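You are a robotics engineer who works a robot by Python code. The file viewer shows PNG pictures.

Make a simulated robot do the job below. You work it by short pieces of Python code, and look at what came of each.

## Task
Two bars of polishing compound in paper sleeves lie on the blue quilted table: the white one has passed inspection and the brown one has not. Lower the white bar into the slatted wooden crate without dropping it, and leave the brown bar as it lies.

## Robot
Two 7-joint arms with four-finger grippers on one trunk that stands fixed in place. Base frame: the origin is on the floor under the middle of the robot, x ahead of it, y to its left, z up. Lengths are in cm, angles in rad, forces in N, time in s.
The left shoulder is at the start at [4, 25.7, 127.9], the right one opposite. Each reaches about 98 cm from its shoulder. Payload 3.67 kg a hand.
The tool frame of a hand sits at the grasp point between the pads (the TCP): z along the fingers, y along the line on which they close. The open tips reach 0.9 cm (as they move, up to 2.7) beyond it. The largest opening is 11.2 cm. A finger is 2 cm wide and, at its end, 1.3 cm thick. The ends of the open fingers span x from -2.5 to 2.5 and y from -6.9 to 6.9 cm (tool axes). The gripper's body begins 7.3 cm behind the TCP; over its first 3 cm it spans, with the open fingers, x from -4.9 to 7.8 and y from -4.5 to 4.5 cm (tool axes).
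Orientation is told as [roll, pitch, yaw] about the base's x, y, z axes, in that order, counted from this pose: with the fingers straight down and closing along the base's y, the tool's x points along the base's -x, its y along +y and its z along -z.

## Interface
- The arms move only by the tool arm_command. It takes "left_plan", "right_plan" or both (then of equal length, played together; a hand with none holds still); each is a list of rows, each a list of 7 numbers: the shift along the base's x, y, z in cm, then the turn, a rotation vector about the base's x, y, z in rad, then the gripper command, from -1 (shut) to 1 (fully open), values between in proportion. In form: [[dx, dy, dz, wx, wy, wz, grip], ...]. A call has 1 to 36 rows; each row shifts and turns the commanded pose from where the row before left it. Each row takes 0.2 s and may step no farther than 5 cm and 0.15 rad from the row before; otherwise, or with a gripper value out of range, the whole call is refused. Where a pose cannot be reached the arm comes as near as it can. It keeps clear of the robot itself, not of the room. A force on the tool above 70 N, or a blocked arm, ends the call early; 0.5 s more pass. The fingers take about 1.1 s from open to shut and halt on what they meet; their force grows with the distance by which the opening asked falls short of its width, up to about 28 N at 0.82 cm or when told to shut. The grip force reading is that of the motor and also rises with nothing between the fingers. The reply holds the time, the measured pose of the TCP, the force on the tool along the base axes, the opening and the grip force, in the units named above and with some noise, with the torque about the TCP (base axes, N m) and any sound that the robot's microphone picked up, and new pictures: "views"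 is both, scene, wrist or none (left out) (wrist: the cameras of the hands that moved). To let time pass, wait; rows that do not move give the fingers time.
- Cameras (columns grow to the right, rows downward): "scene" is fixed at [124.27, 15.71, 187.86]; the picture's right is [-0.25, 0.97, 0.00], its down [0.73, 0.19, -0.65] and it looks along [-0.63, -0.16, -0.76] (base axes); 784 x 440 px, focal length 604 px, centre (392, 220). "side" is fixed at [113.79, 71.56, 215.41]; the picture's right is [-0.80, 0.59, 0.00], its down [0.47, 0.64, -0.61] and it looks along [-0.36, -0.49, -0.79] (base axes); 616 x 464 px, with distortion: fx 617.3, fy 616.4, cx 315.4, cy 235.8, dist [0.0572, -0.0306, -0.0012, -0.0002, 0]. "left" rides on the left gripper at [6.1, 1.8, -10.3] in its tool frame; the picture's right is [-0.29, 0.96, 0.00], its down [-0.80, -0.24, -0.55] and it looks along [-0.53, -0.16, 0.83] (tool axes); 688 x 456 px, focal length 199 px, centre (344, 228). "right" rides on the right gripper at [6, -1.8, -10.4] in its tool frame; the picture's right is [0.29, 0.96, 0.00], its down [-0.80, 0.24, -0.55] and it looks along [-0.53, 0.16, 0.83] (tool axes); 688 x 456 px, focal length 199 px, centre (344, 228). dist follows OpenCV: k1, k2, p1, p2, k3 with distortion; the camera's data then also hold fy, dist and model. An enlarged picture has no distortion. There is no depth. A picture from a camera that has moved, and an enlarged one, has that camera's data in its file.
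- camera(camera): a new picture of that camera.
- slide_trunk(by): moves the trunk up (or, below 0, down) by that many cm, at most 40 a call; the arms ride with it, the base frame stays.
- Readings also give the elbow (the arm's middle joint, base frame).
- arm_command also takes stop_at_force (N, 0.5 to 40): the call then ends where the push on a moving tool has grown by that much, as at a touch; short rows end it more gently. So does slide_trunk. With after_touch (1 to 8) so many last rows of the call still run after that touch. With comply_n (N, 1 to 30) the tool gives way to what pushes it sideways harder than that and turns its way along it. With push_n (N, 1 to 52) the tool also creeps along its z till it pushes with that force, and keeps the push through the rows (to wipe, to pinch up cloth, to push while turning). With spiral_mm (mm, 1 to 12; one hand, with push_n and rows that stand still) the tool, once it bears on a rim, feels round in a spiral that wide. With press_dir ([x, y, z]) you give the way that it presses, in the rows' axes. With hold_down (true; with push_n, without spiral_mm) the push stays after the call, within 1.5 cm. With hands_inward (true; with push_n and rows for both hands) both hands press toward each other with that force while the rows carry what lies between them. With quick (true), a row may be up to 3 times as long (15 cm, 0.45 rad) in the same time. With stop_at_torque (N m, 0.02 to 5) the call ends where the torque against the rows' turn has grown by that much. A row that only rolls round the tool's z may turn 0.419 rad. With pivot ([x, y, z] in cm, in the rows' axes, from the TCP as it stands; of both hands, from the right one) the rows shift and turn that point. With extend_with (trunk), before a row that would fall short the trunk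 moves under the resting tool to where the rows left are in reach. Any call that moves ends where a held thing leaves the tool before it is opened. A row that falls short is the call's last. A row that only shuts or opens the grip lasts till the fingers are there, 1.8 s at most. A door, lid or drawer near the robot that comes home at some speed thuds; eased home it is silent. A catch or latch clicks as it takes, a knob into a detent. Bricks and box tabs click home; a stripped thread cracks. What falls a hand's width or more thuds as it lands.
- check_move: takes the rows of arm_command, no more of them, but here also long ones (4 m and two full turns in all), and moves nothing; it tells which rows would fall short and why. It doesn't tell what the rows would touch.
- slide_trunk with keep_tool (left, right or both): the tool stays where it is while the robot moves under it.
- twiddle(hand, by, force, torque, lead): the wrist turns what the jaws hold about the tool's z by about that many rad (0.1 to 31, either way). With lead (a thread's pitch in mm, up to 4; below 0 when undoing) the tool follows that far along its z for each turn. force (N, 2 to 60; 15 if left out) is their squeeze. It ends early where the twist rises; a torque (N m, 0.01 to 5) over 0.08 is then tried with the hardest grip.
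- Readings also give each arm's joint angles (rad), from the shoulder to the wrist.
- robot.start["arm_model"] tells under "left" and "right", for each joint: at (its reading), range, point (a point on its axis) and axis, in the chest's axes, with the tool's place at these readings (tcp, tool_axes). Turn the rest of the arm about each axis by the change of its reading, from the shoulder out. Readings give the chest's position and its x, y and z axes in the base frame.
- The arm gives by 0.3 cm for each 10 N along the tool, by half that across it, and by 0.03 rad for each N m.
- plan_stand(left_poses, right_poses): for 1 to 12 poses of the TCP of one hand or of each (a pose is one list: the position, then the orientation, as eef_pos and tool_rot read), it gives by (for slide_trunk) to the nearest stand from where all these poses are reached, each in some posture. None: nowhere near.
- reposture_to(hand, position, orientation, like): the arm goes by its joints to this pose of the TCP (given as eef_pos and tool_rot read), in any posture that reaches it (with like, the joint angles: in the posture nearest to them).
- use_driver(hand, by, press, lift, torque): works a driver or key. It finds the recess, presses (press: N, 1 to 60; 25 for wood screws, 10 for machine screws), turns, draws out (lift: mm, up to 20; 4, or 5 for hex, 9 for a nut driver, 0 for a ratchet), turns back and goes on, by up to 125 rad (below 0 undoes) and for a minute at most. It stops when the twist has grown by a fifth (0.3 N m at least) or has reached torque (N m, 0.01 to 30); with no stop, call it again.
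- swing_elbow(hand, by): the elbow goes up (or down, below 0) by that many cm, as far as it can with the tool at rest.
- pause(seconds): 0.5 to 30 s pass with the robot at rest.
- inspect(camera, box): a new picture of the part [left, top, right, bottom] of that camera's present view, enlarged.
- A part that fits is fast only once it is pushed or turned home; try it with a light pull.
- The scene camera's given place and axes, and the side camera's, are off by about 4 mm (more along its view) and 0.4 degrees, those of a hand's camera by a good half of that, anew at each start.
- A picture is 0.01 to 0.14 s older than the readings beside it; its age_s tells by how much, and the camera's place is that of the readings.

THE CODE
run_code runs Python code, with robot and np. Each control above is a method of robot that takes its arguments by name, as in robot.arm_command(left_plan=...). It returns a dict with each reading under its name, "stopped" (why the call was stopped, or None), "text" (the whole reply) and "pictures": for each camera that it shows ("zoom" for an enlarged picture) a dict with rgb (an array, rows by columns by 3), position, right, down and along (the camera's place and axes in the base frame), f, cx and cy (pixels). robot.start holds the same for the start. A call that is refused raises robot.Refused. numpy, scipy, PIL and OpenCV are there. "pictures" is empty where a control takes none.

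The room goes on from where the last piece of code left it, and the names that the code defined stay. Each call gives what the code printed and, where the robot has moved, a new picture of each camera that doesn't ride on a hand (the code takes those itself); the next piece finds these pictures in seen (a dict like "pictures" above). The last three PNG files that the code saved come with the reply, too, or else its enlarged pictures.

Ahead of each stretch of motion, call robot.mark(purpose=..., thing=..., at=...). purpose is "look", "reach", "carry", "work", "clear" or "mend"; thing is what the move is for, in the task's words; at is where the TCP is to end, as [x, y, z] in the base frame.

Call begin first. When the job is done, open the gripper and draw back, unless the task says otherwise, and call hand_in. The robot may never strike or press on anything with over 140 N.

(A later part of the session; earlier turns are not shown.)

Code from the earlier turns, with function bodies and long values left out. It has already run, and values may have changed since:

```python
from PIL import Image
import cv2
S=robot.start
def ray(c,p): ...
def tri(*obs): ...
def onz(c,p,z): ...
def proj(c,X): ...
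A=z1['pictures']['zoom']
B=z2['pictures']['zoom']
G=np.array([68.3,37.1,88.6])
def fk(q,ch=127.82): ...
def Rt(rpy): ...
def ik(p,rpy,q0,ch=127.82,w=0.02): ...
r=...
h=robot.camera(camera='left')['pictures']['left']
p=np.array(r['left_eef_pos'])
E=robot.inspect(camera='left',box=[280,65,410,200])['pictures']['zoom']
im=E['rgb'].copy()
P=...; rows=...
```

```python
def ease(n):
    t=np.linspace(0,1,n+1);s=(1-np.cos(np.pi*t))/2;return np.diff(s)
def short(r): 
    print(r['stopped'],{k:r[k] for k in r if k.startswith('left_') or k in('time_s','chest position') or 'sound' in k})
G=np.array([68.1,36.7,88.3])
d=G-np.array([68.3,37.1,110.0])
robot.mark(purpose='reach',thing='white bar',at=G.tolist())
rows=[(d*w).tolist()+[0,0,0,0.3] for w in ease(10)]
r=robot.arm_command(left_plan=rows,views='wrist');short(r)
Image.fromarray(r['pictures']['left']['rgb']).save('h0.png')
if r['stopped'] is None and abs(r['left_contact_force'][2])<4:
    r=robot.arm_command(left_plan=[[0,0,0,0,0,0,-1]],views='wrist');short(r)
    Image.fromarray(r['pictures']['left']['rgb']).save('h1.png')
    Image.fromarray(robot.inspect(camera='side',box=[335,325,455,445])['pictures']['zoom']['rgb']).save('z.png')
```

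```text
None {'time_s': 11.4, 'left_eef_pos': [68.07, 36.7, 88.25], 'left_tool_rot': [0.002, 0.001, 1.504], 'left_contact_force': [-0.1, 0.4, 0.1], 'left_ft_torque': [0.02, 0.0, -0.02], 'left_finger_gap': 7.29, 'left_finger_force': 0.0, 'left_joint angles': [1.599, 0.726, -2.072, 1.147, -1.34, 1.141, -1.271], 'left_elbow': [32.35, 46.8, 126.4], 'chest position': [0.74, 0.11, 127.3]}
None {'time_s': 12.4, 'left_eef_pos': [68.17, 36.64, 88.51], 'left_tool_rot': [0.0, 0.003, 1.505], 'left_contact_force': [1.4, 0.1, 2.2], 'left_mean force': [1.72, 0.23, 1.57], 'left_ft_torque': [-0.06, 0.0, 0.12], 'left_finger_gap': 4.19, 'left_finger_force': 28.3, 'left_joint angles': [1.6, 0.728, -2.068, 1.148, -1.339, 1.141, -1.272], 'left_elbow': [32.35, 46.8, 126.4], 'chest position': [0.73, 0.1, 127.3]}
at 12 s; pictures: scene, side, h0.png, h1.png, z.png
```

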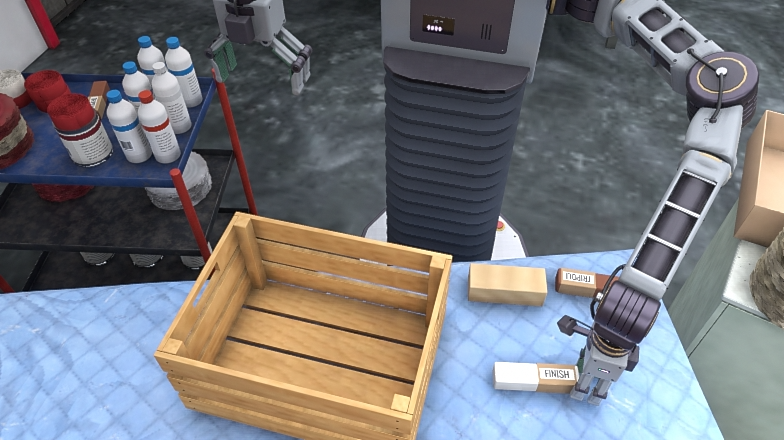

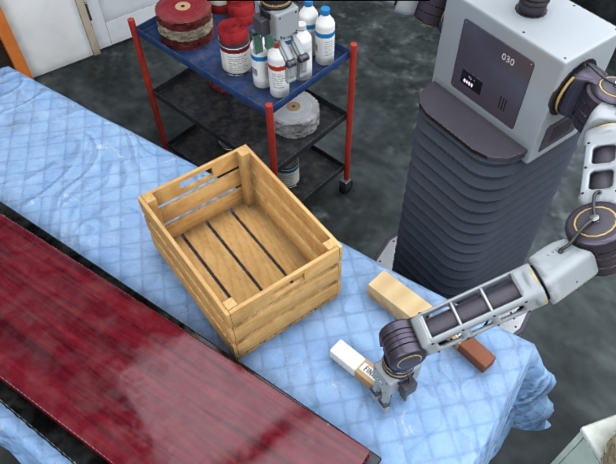

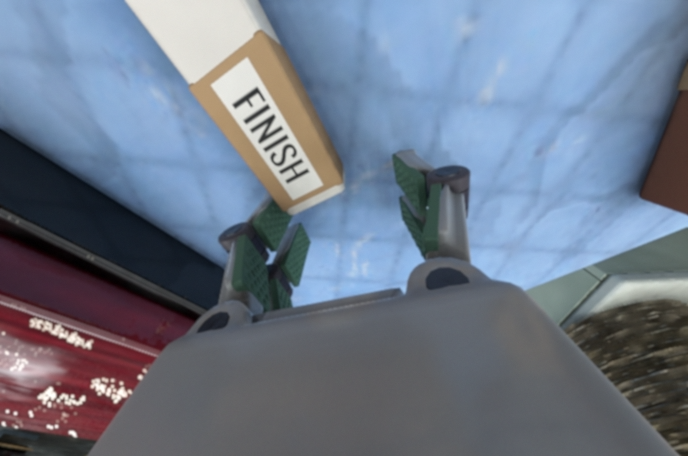

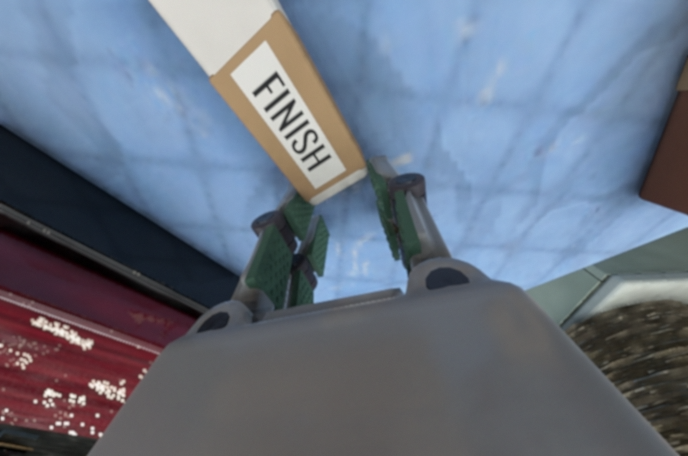

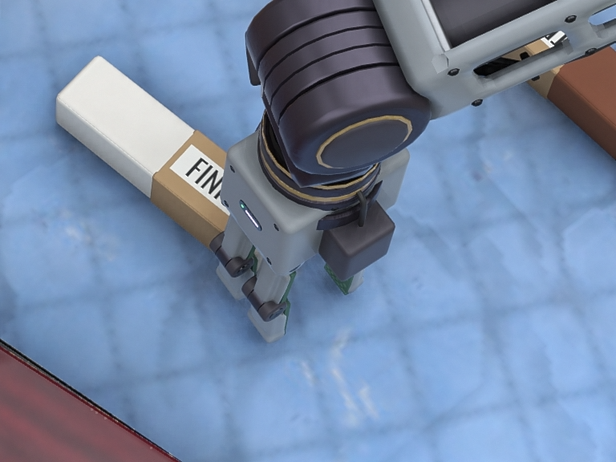

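```python
print(r['text'])
A2=robot.inspect(camera='scene',box=[480,330,620,420])['pictures']['zoom']
B2=robot.inspect(camera='side',box=[315,325,425,415])['pictures']['zoom']
hh=robot.camera(camera='left')['pictures']['left']
Image.fromarray(A2['rgb']).save('a2.png');Image.fromarray(B2['rgb']).save('b2.png');Image.fromarray(hh['rgb']).resize((1376,912),Image.LANCZOS).save('h2.png')
```

```text
time_s: 12.4
left_eef_pos: [68.17, 36.64, 88.51]
left_tool_rot: [0.0, 0.003, 1.505]
left_contact_force: [1.4, 0.1, 2.2]
left_mean force: [1.72, 0.23, 1.57]
left_ft_torque: [-0.06, 0.0, 0.12]
left_finger_gap: 4.19
left_finger_force: 28.3
left_joint angles: [1.6, 0.728, -2.068, 1.148, -1.339, 1.141, -1.272]
left_elbow: [32.35, 46.8, 126.4]
right_eef_pos: [53.34, -24.06, 131.61]
right_tool_rot: [-0.001, 0.001, 0.001]
right_contact_force: [-0.6, 0.1, 0.0]
right_mean force: [-0.12, 0.07, -0.1]
right_ft_torque: [0.0, -0.03, -0.01]
right_finger_gap: 11.19
right_finger_force: 0.0
right_joint angles: [1.881, 0.853, -1.323, 1.663, -1.3, 2.019, -2.244]
right_elbow: [27.99, -49.94, 135.83]
left joints allow a turn about the tool's z of: [1.745, -4.363]
trunk travel left (down, up): [-39.5, 11.9]
chest position: [0.73, 0.1, 127.3]
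chest axes: [[1.0, 0.0, -0.0052], [0.0, 1.0, -0.0002], [0.0052, 0.0002, 1.0]]
at 12 s; pictures: a2.png, b2.png, h2.png
```

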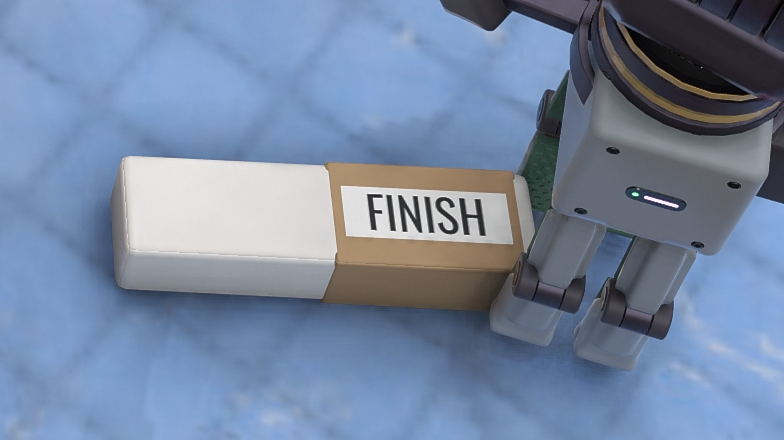

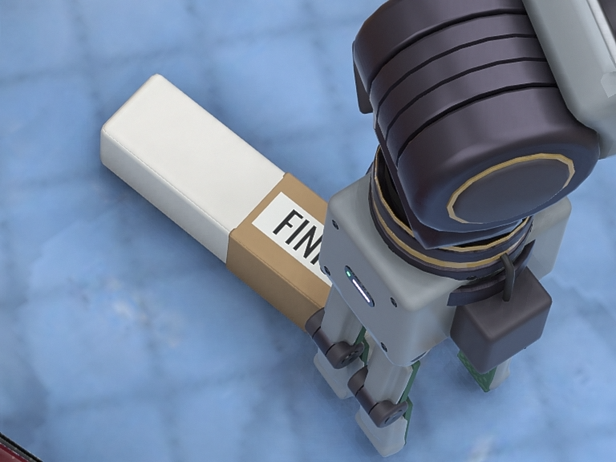

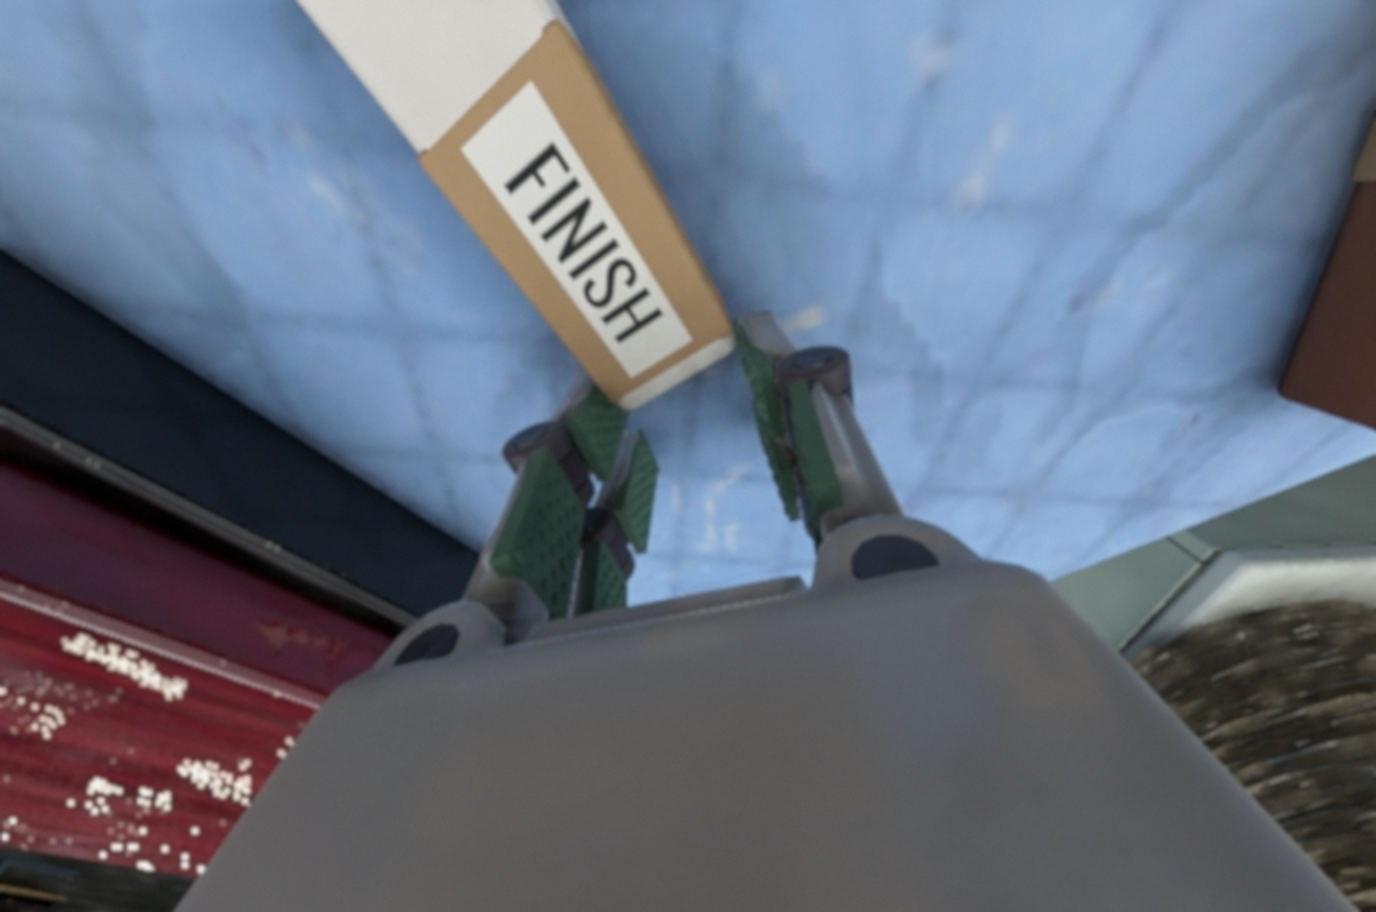

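```python
L={}
for n,a,e in [('TL',(341,185),(531,82)),('TR',(506,194),(693,340)),('BR',(513,244),(630,378)),('BL',(345,236),(461,149))]:
    e=np.array(e)/2
    print(n,*tri((A2,a),(hh,e)),onz(hh,e,88.3),onz(A2,a,88.3));L[n]=onz(hh,e,88.3)
dv=(L['TR']-L['TL']+L['BR']-L['BL']);dv/=np.linalg.norm(dv);print(dv,np.arctan2(dv[1],dv[0]))
for n,a,b in [('end far top',(124,157),(157,74)),('end near top',(127,252),(102,131)),('sl near top',(336,262),(231,232)),('sl far top',(327,163),(287,173)),('sl near bot',(323,302),(226,264))]:
    print(n,*tri((A2,a),(B2,b)))
print([onz(hh,np.array(e)/2,88.3) for e in [(420,153),(556,22),(628,408),(735,342)]])
```

```text
TL [68.16 28.36 88.3 ] [0.24 0.24] [68.06 28.14 88.3 ] [68.29 28.57 88.3 ]
TR [66.88 34.32 87.72] [0.25 0.25] [66.85 33.9  88.3 ] [67.13 34.47 88.3 ]
BR [68.93 34.66 87.9 ] [0.25 0.25] [68.84 34.28 88.3 ] [69.08 34.83 88.3 ]
BL [70.11 28.71 88.14] [0.24 0.24] [69.97 28.52 88.3 ] [70.29 28.91 88.3 ]
[-0.2   0.98  0.  ] 1.7719141773425189
end far top [69.12 20.62 88.53] [0.17 0.17]
end near top [72.7  21.28 88.25] [0.17 0.17]
sl near top [71.32 28.58 88.62] [0.23 0.23]
sl far top [67.6  27.88 88.75] [0.17 0.17]
sl near bot [71.47 28.65 85.71] [0.24 0.24]
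[array([70.81, 28.28, 88.3 ]), array([67.2 , 27.61, 88.3 ]), array([69.28, 35.09, 88.3 ]), array([65.84, 34.33, 88.3 ])]
at 12 s; pictures: none, as the robot has not moved
```

```python
G2=np.array([69.2,27.8,88.3])
robot.mark(purpose='mend',thing='white bar',at=G2.tolist())
d=G2-G;dy=1.772-1.5
rows=[[0,0,0,0,0,0,0.6]]
for w in ease(7): rows.append((d*w).tolist()+[0,0,float(dy*w),0.6])
r=robot.arm_command(left_plan=rows,views='wrist');short(r)
hh=r['pictures']['left'];Image.fromarray(hh['rgb']).resize((1376,912),Image.LANCZOS).save('h3.png')
```

```text
None {'time_s': 15.0, 'left_eef_pos': [69.34, 27.93, 88.22], 'left_tool_rot': [-0.004, -0.002, 1.77], 'left_contact_force': [0.3, 0.1, -0.6], 'left_ft_torque': [0.02, -0.01, 0.01], 'left_finger_gap': 8.92, 'left_finger_force': 0.0, 'left_joint angles': [1.592, 0.586, -2.059, 1.141, -1.349, 1.143, -0.869], 'left_elbow': [34.78, 42.81, 126.52], 'chest position': [0.74, 0.06, 127.29]}
at 15 s; pictures: scene, side, h3.png
```

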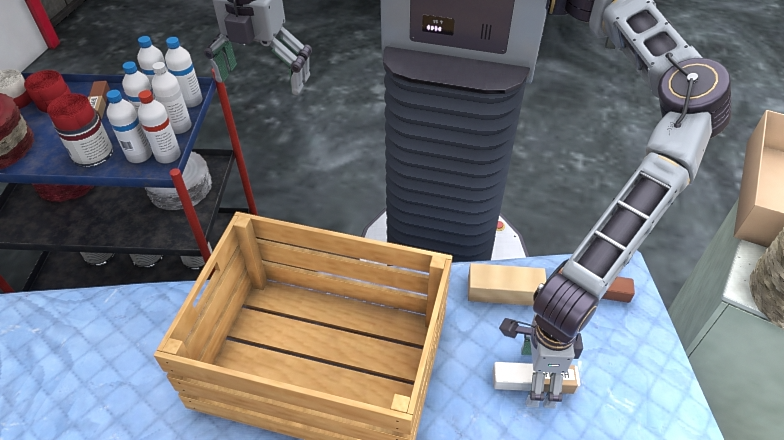

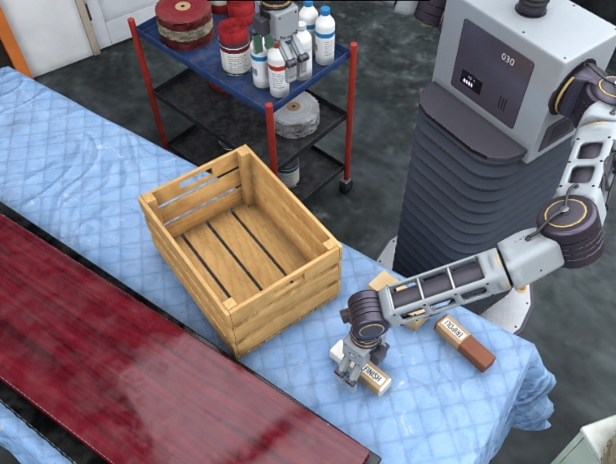

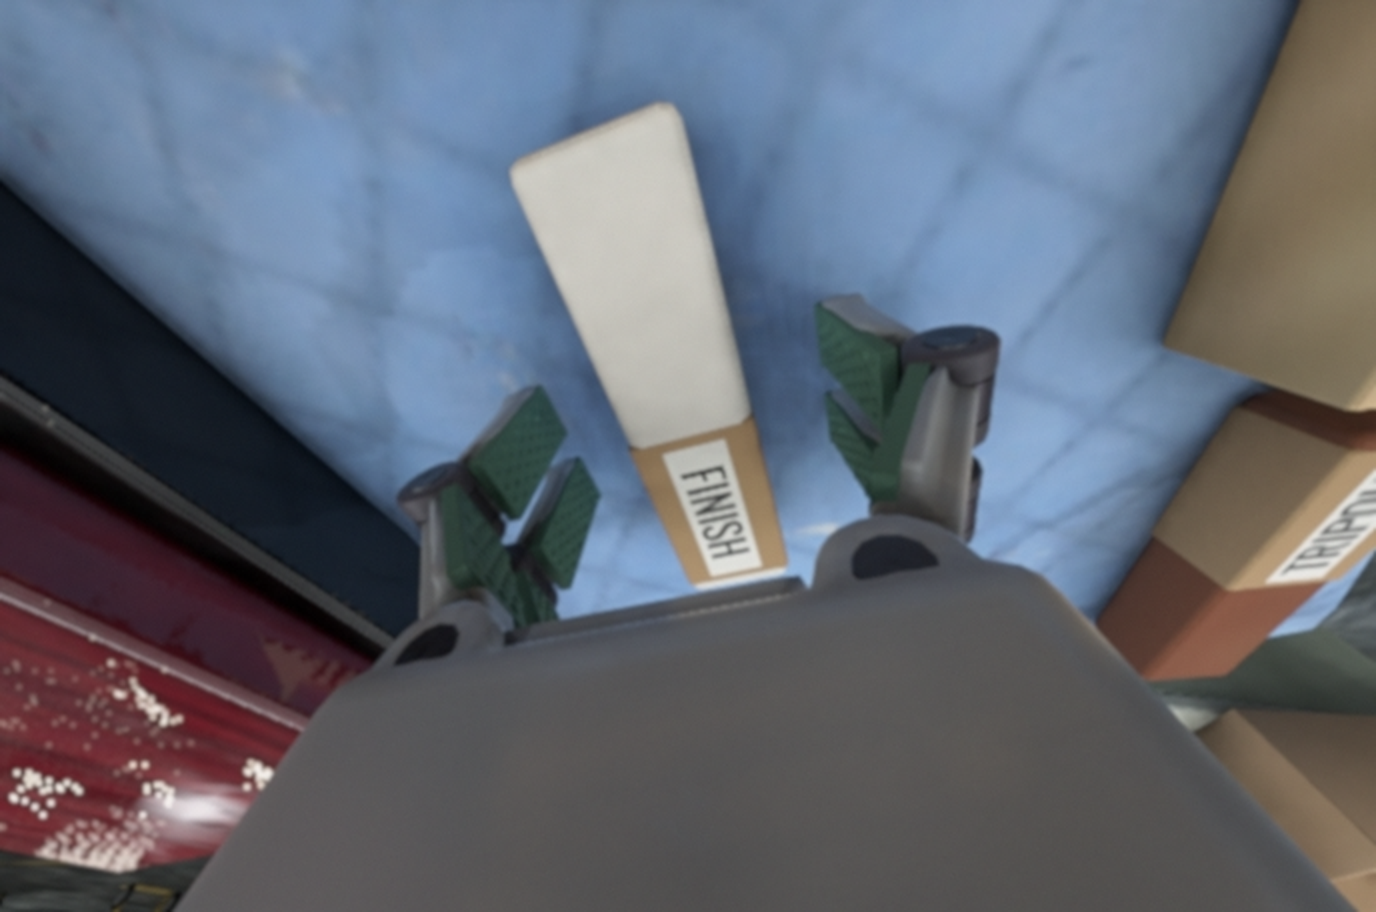

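```python
print([onz(hh,np.array(e)/2,88.3) for e in [(508,168),(675,97),(788,574),(696,590)]])
robot.mark(purpose='reach',thing='white bar',at=G2.tolist())
r=robot.arm_command(left_plan=[[0,0,0,0,0,0,-1]],views='wrist');short(r)
hg=r['pictures']['left'];Image.fromarray(hg['rgb']).resize((1376,912),Image.LANCZOS).save('h4.png')
from scipy.interpolate import PchipInterpolator
def path(wp,n):
    wp=np.array(wp,float);s=np.r_[0,np.cumsum(np.linalg.norm(np.diff(wp[:,:3],axis=0),axis=1))]
    f=PchipInterpolator(s,wp)
    v=np.minimum(1,np.minimum(np.arange(1,n+1),np.arange(n,0,-1))/4);u=np.r_[0,np.cumsum(v)]/v.sum()*s[-1]
    return f(u)
W=path([[69.2,27.8,88.3,1.772],[69.2,27.8,97,1.772],[69.3,26,108,1.75],[69.5,19,114,1.69],[70,6,114.5,1.6],[70.4,-1.8,113,1.571]],18)
carry=[[*q[:3].tolist(),0,0,float(q[3]),-1] for q in np.diff(W,axis=0)]
print(W)
print(robot.check_move(left_plan=carry+[[0,0,-24,0,0,0,-1]])['text'])
```

```text
[array([72.37, 20.88, 88.3 ]), array([68.74, 20.1 , 88.3 ]), array([65.92, 34.35, 88.3 ]), array([69.56, 34.99, 88.3 ])]
None {'time_s': 16.1, 'left_eef_pos': [69.38, 27.92, 88.27], 'left_tool_rot': [0.001, -0.001, 1.77], 'left_contact_force': [-0.5, -0.4, 0.2], 'left_mean force': [-0.26, 0.2, 0.26], 'left_ft_torque': [-0.09, -0.07, -0.03], 'left_finger_gap': 4.0, 'left_finger_force': 27.6, 'left_joint angles': [1.59, 0.583, -2.056, 1.133, -1.344, 1.15, -0.874], 'left_elbow': [34.68, 42.54, 126.53], 'chest position': [0.73, 0.07, 127.29]}
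[[ 69.2   27.8   88.3    1.77]
 [ 69.2   27.8   89.14   1.77]
 [ 69.2   27.8   90.81   1.77]
 [ 69.2   27.8   93.32   1.77]
 [ 69.2   27.8   96.64   1.77]
 [ 69.21  27.64 100.07   1.77]
 [ 69.24  27.14 103.56   1.76]
 [ 69.28  26.39 106.76   1.75]
 [ 69.33  25.21 109.52   1.74]
 [ 69.4   22.68 112.23   1.72]
 [ 69.48  19.62 113.89   1.69]
 [ 69.58  16.61 114.18   1.67]
 [ 69.7   13.28 114.35   1.65]
 [ 69.84   9.81 114.46   1.62]
 [ 69.98   6.38 114.5    1.6 ]
 [ 70.14   3.09 114.22   1.59]
 [ 70.27   0.64 113.67   1.58]
 [ 70.35  -0.99 113.23   1.57]
 [ 70.4   -1.8  113.     1.57]]
every row is in reach
at 16 s; pictures: scene, side, h4.png
```

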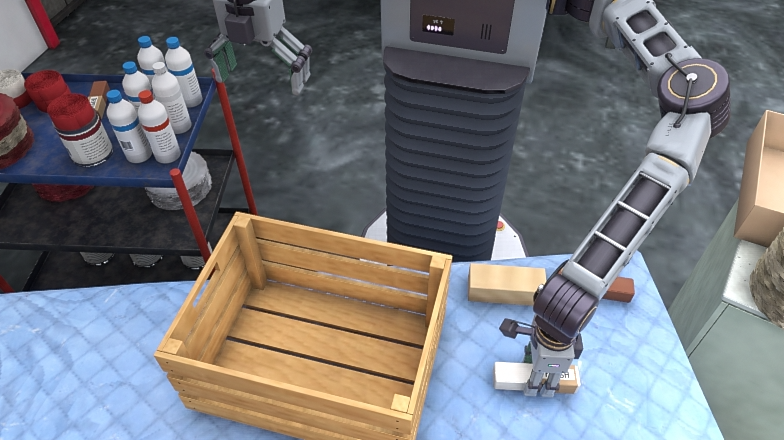

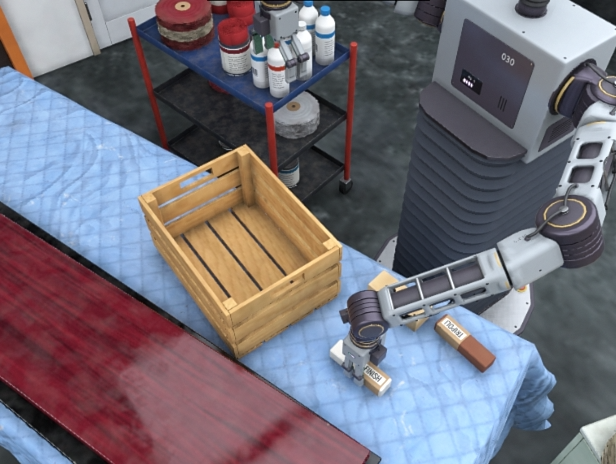

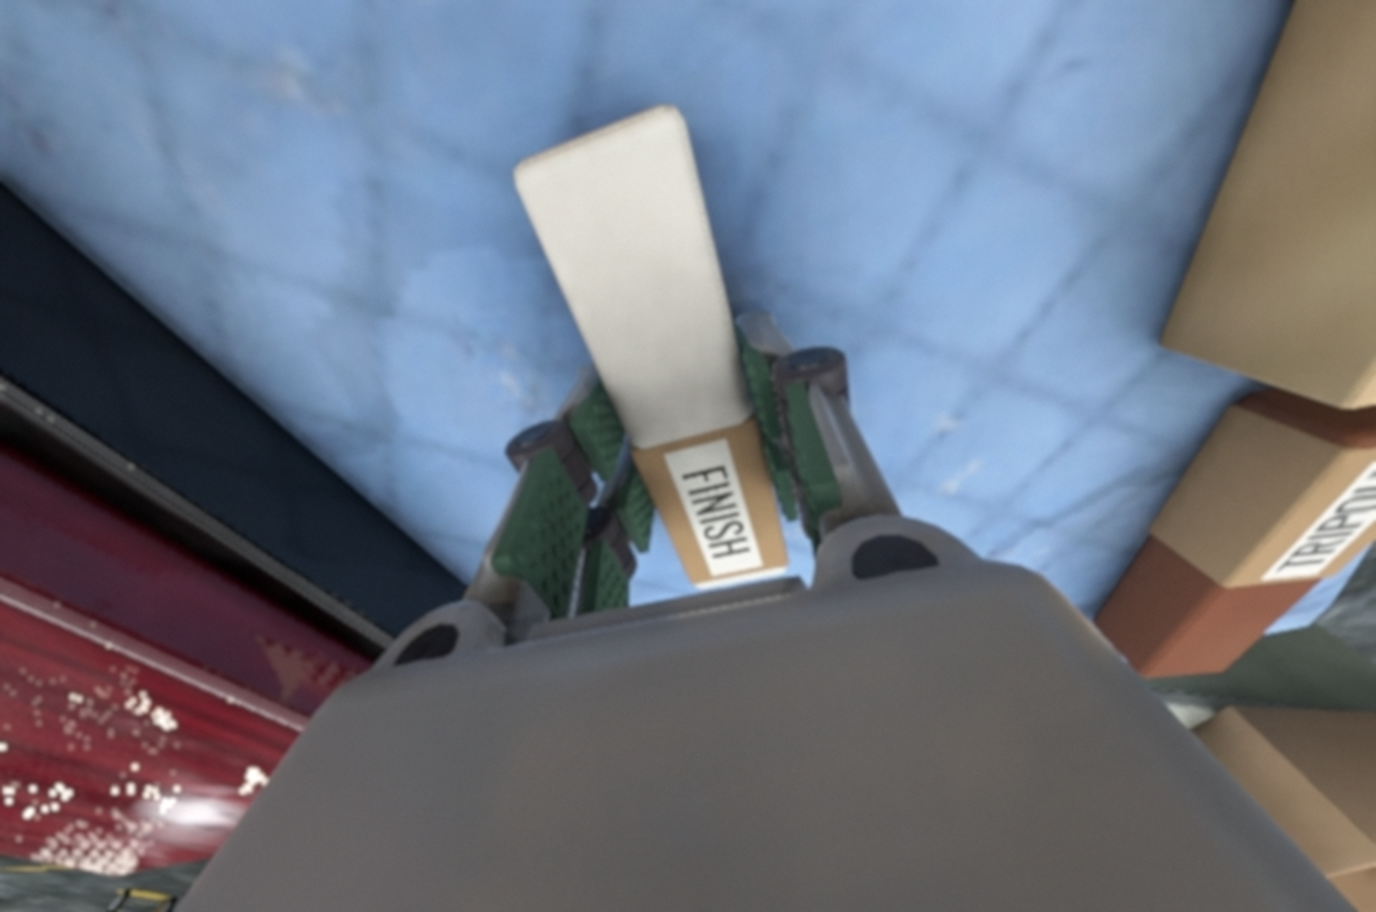

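```python
robot.mark(purpose='carry',thing='white bar',at=[70.5,-1.7,89.9])
r=robot.arm_command(left_plan=carry,views='wrist');short(r)
hc=r['pictures']['left'];Image.fromarray(hc['rgb']).resize((1376,912),Image.LANCZOS).save('h5.png')
Image.fromarray(robot.inspect(camera='side',box=[190,130,450,370])['pictures']['zoom']['rgb']).save('z5.png')
```

```text
None {'time_s': 20.7, 'left_eef_pos': [70.47, -1.71, 112.94], 'left_tool_rot': [0.002, 0.0, 1.573], 'left_contact_force': [0.2, 0.3, -4.2], 'left_ft_torque': [0.0, 0.02, -0.01], 'left_finger_gap': 4.0, 'left_finger_force': 28.1, 'left_joint angles': [1.824, 0.024, -1.857, 0.813, -1.197, 1.545, -0.822], 'left_elbow': [38.18, 23.29, 135.26], 'chest position': [0.86, -0.22, 127.32]}
at 21 s; pictures: scene, side, h5.png, z5.png
```

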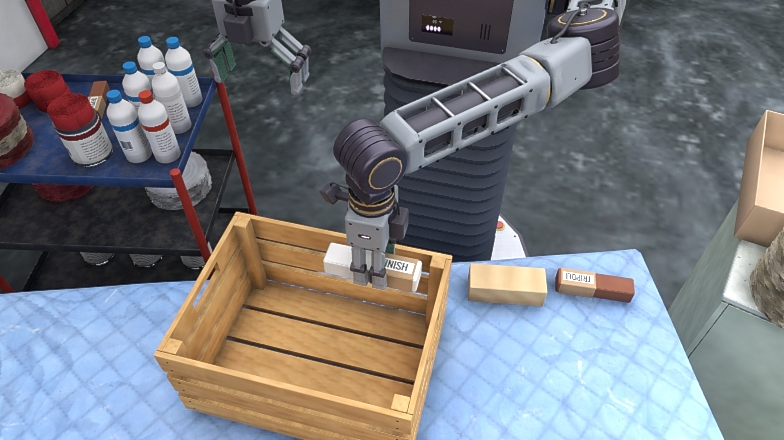

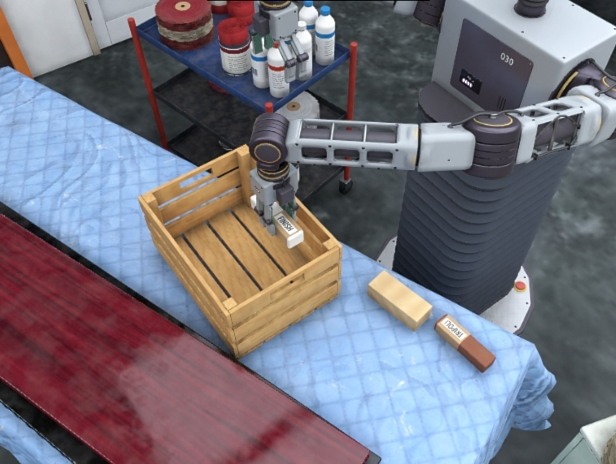

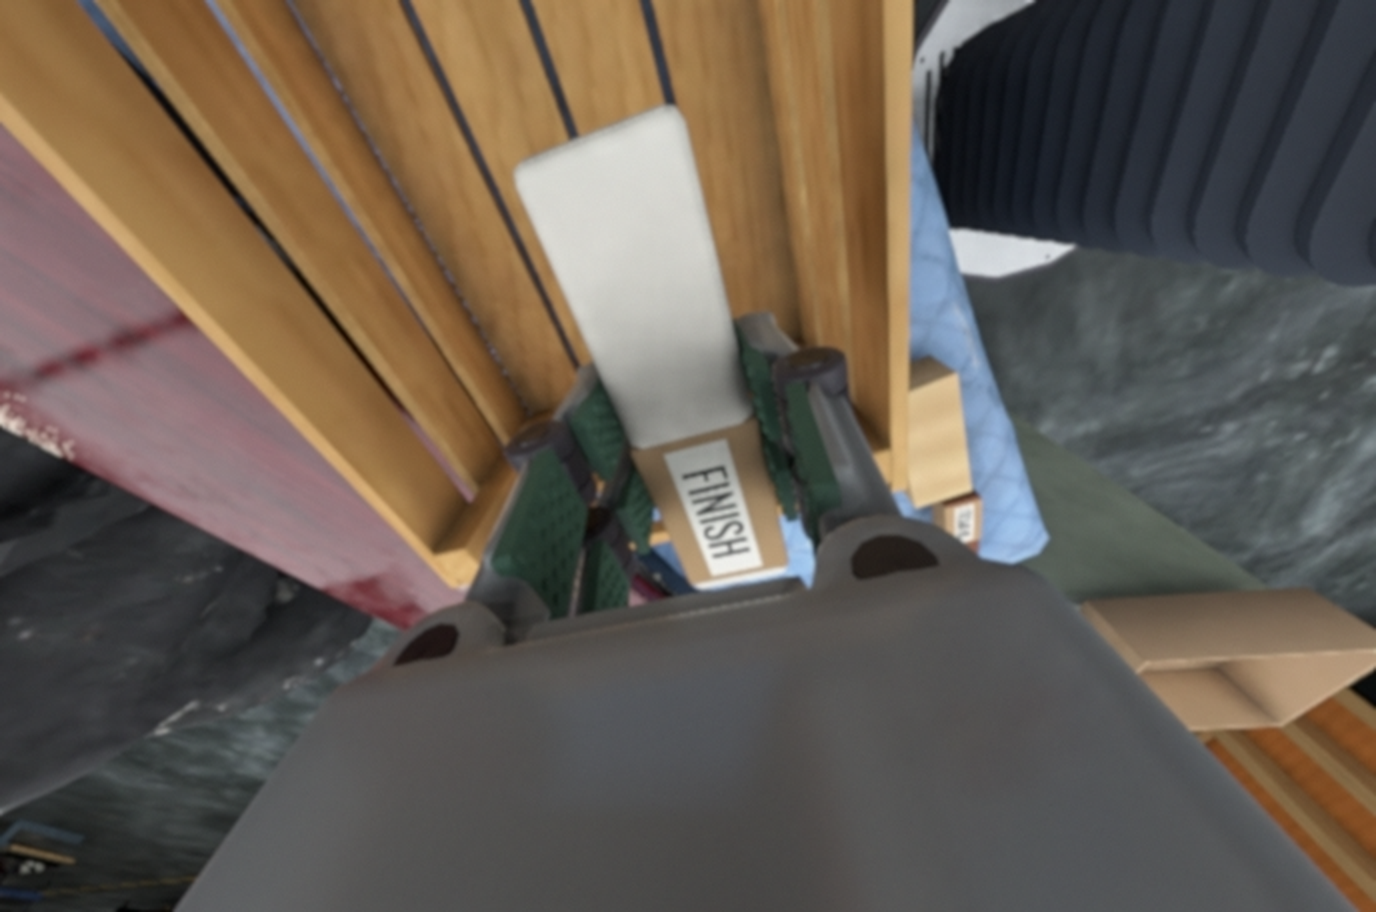

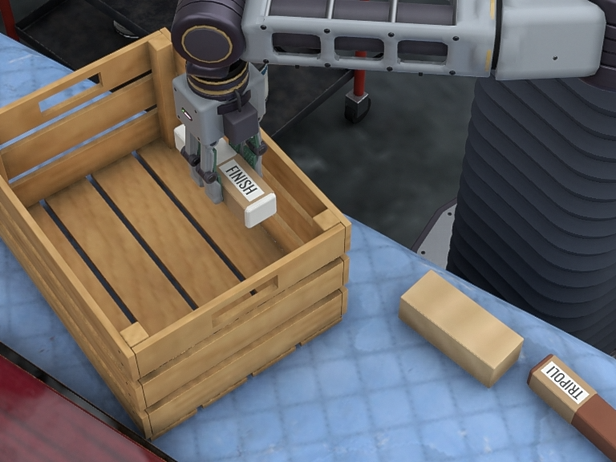

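```python
pp=[onz(hc,np.array(e)/2,106) for e in [(884,50),(888,300),(890,440),(658,525),(872,455)]];print(pp)
if max(p[0] for p in pp[:3])<63.5 and pp[3][1]>7.3:
    rows=[[0,0,float(-20.3*w),0,0,0,-1] for w in ease(12)]
    r=robot.arm_command(left_plan=rows,views='wrist');short(r)
    hc2=r['pictures']['left'];Image.fromarray(hc2['rgb']).resize((1376,912),Image.LANCZOS).save('h6.png')
    Image.fromarray(robot.inspect(camera='scene',box=[280,170,520,400])['pictures']['zoom']['rgb']).save('z6.png')
```

```text
[array([ 61.89,  -9.4 , 106.  ]), array([ 61.92,  -1.77, 106.  ]), array([ 61.96,   5.22, 106.  ]), array([ 75.02,   7.35, 106.  ]), array([ 62.87,   5.89, 106.  ])]
None {'time_s': 23.6, 'left_eef_pos': [70.42, -1.76, 92.67], 'left_tool_rot': [0.002, 0.0, 1.573], 'left_contact_force': [-1.2, 1.1, -4.9], 'left_ft_torque': [0.03, -0.03, 0.02], 'left_finger_gap': 4.0, 'left_finger_force': 27.1, 'left_joint angles': [1.55, -0.019, -1.963, 0.75, -1.292, 1.286, -0.836], 'left_elbow': [39.28, 21.69, 125.78], 'chest position': [0.78, -0.25, 127.48]}
at 24 s; pictures: scene, side, h6.png, z6.png
```

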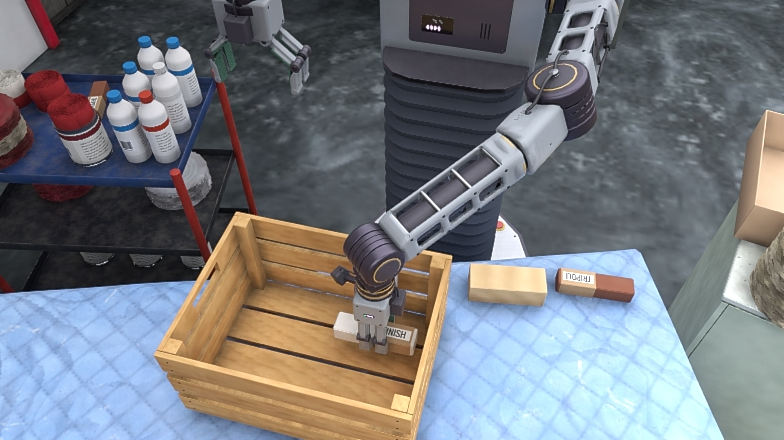

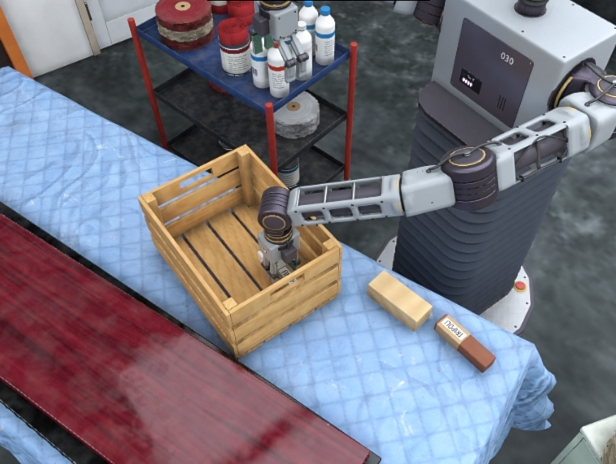

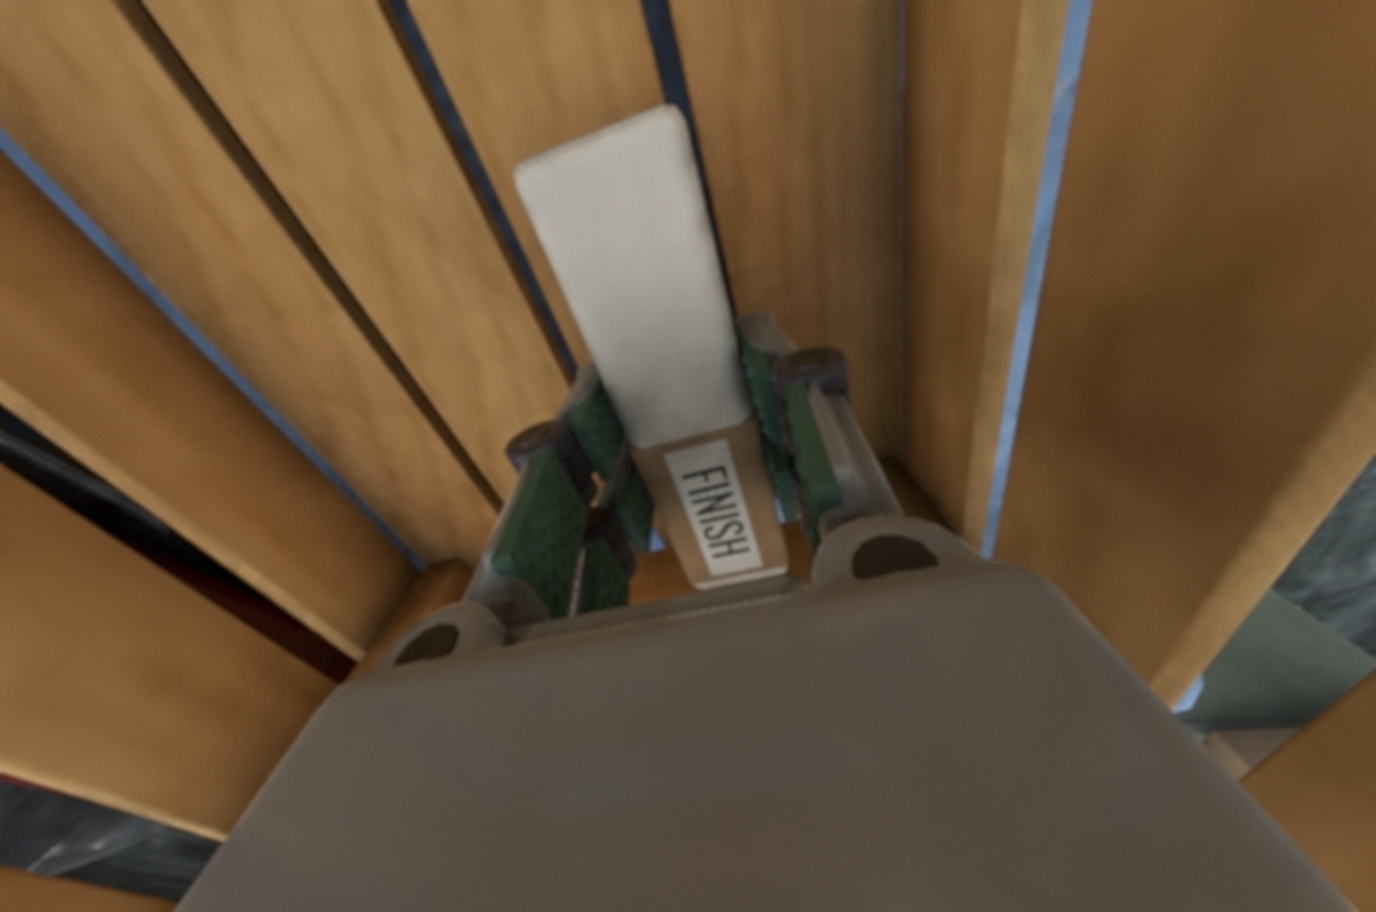

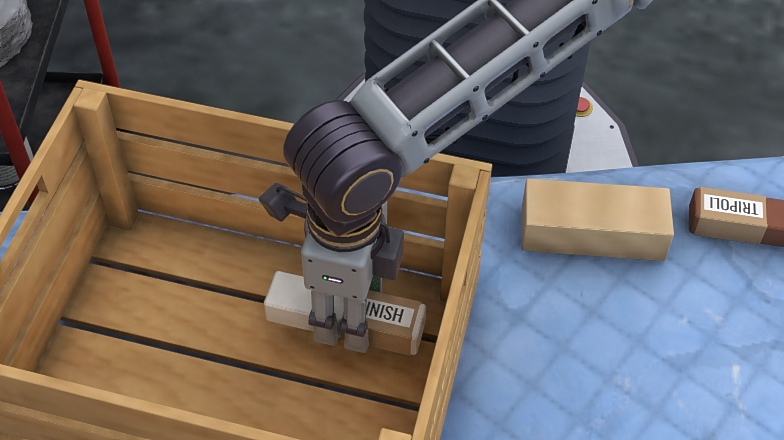

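```python
rows=[[0,0,-0.5,0,0,0,-1]]*3+[[0,0,-0.25,0,0,0,-1]]*12
r=robot.arm_command(left_plan=rows,stop_at_force=4,views='wrist');short(r);print(r['text'][:400])
hc3=r['pictures']['left'];Image.fromarray(hc3['rgb']).resize((1376,912),Image.LANCZOS).save('h7.png')
Image.fromarray(robot.inspect(camera='scene',box=[310,270,450,380])['pictures']['zoom']['rgb']).save('z7.png')
```

```text
stopped in row 12 (left hand): the force on the tool changed by as much as was asked; the commanded pose now lies on the row's line, as far along as the tool got {'time_s': 26.5, 'left_eef_pos': [70.53, -1.86, 89.54], 'left_tool_rot': [0.002, -0.002, 1.573], 'left_contact_force': [-0.1, -1.0, -3.4], 'left_ft_torque': [0.11, -0.01, 0.03], 'left_finger_gap': 4.0, 'left_finger_force': 27.8, 'left_joint angles': [1.492, -0.049, -1.974, 0.688, -1.307, 1.257, -0.859], 'left_elbow': [38.8, 21.22, 123.41], 'chest position': [0.76, -0.25, 127.48]}
time_s: 26.5
left_eef_pos: [70.53, -1.86, 89.54]
left_tool_rot: [0.002, -0.002, 1.573]
left_contact_force: [-0.1, -1.0, -3.4]
left_ft_torque: [0.11, -0.01, 0.03]
left_finger_gap: 4.0
left_finger_force: 27.8
left_joint angles: [1.492, -0.049, -1.974, 0.688, -1.307, 1.257, -0.859]
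left_elbow: [38.8, 21.22, 123.41]
right_eef_pos: [53.39, -24.28, 131.56]
right_tool_rot: [0.0, 0.001, 0.001]
right_conta
at 27 s; pictures: scene, side, h7.png, z7.png
```

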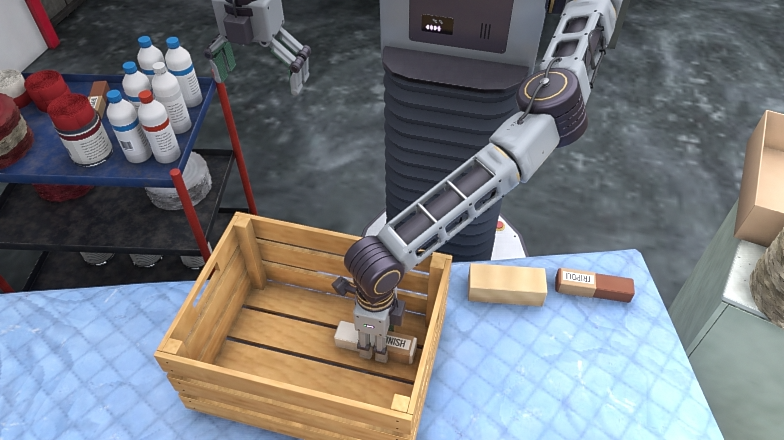

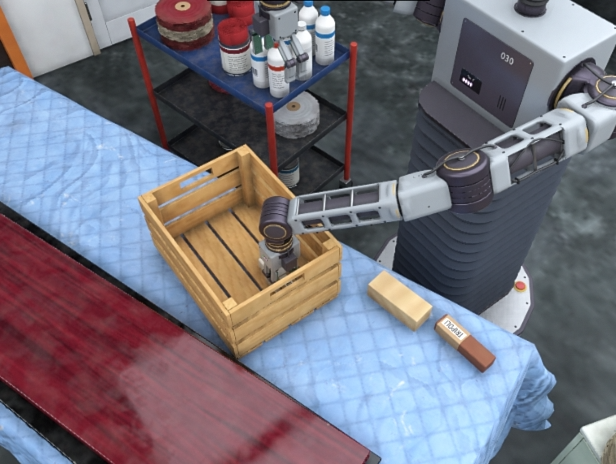

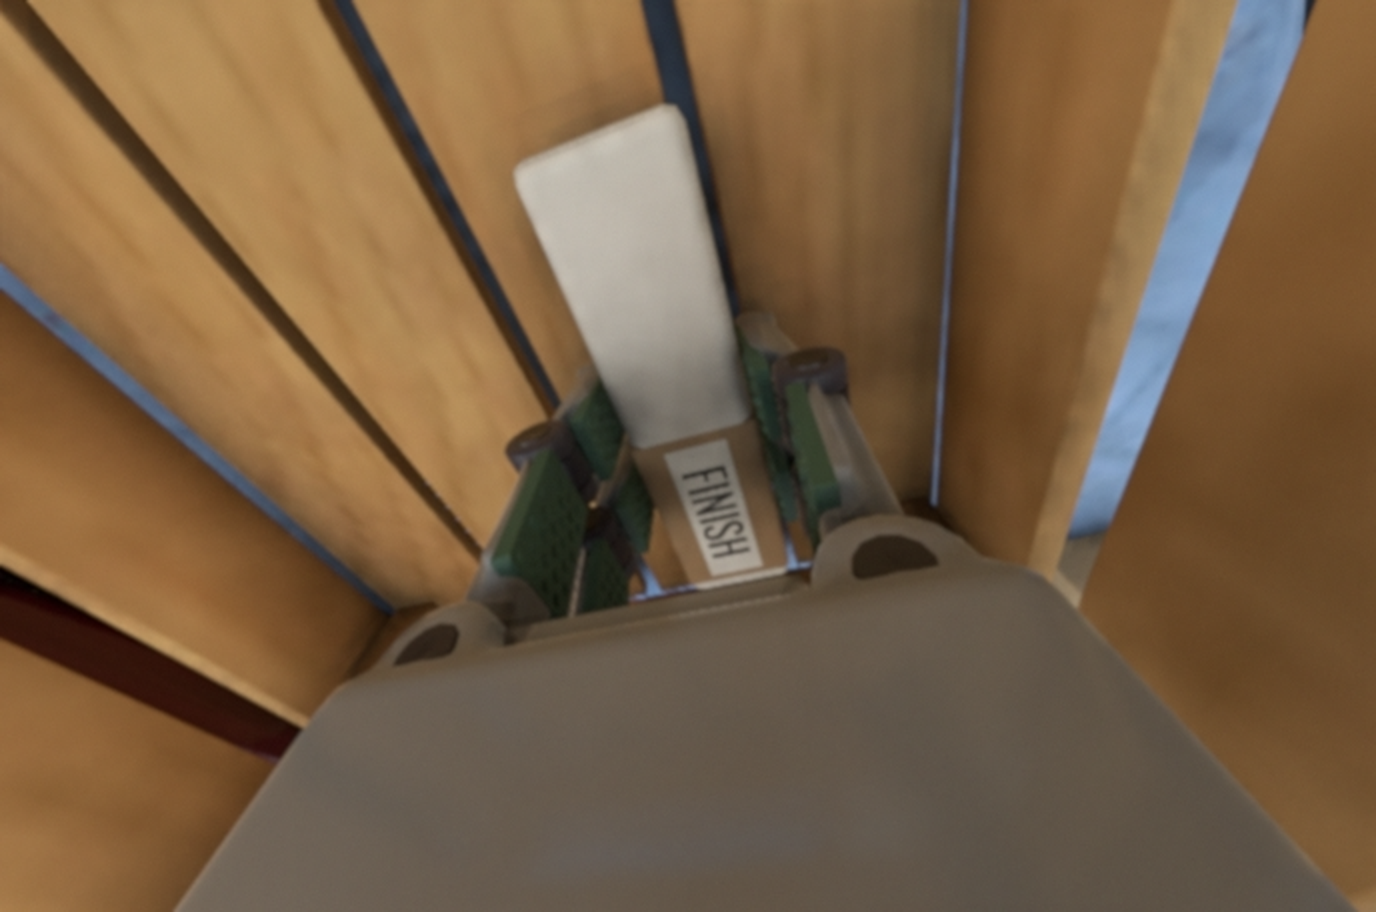

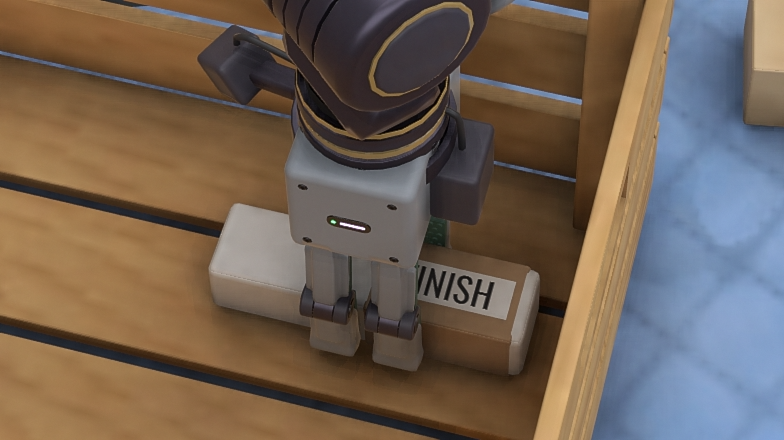

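```python
r=robot.arm_command(left_plan=[[0,0,-0.15,0,0,0,-1],[0,0,0,0,0,0,-1],[0,0,0,0,0,0,-1]],views='none');short(r)
```

```text
None {'time_s': 27.2, 'left_eef_pos': [70.45, -1.78, 89.56], 'left_tool_rot': [0.0, -0.002, 1.571], 'left_contact_force': [-0.6, 0.3, -0.5], 'left_mean force': [-0.87, -1.77, -0.71], 'left_ft_torque': [-0.32, -0.09, -0.06], 'left_finger_gap': 4.0, 'left_finger_force': 27.8, 'left_joint angles': [1.492, -0.047, -1.974, 0.686, -1.307, 1.257, -0.86], 'left_elbow': [38.8, 21.22, 123.41], 'chest position': [0.65, -0.13, 127.4]}
at 27 s; pictures: scene, side
```

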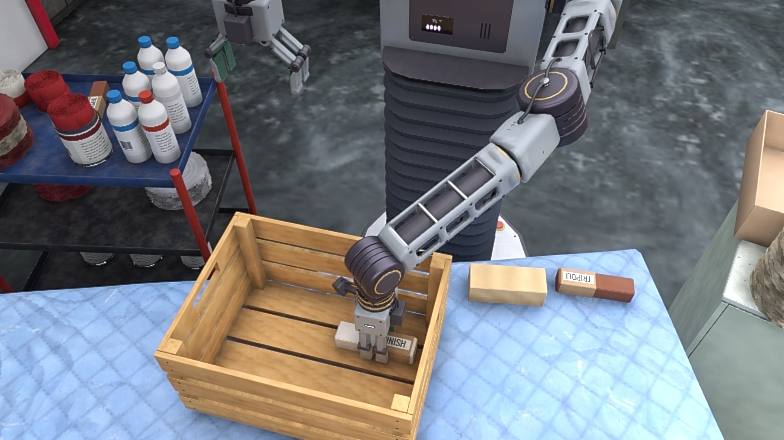

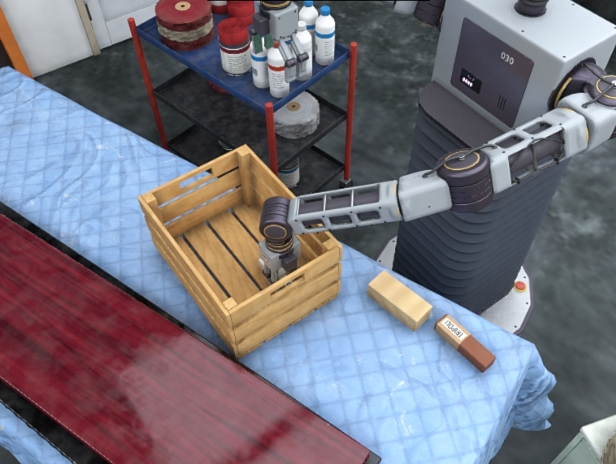

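```python
W=path([[70.4,-1.8,89.5,0],[70.4,-1.8,100,0],[70.4,-1.8,110,0],[68,2,118,0],[61,14,123,0]],15)
rows=[[0,0,0,0,0,0,0.25]]+[[*q[:3].tolist(),0,0,0,(0.25 if w[2]<113 else 1)] for q,w in zip(np.diff(W,axis=0),W[1:])]
ck=robot.check_move(left_plan=rows)['text'];print(ck)
if 'every row' in ck:
    robot.mark(purpose='clear',thing='white bar',at=[61,14,123])
    r=robot.arm_command(left_plan=rows,views='wrist');print(r['text'][:300]);short(r)
    Image.fromarray(robot.inspect(camera='scene',box=[300,240,650,420])['pictures']['zoom']['rgb']).save('z8.png')
    a=S['pictures']['scene']['rgb'];b=robot.camera(camera='scene')['pictures']['scene']['rgb']
    Image.fromarray(np.vstack([a[200:,130:680],b[200:,130:680]])).save('cmp.png')
```

```text
every row is in reach
time_s: 31.7
left_eef_pos: [61.02, 14.16, 122.8]
left_tool_rot: [-0.001, -0.001, 1.571]
left_contact_force: [-0.3, 0.0, 0.2]
left_ft_torque: [0.04, -0.03, 0.02]
left_finger_gap: 11.17
left_finger_force: 0.0
left_joint angles: [2.059, 0.576, -1.822, 1.468, -1.176, 1.635, -0.717]
left_elbow: [31.97, 4
None {'time_s': 31.7, 'left_eef_pos': [61.02, 14.16, 122.8], 'left_tool_rot': [-0.001, -0.001, 1.571], 'left_contact_force': [-0.3, 0.0, 0.2], 'left_ft_torque': [0.04, -0.03, 0.02], 'left_finger_gap': 11.17, 'left_finger_force': 0.0, 'left_joint angles': [2.059, 0.576, -1.822, 1.468, -1.176, 1.635, -0.717], 'left_elbow': [31.97, 42.14, 141.45], 'chest position': [0.67, -0.05, 127.46]}
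at 32 s; pictures: scene, side, z8.png, cmp.png
```

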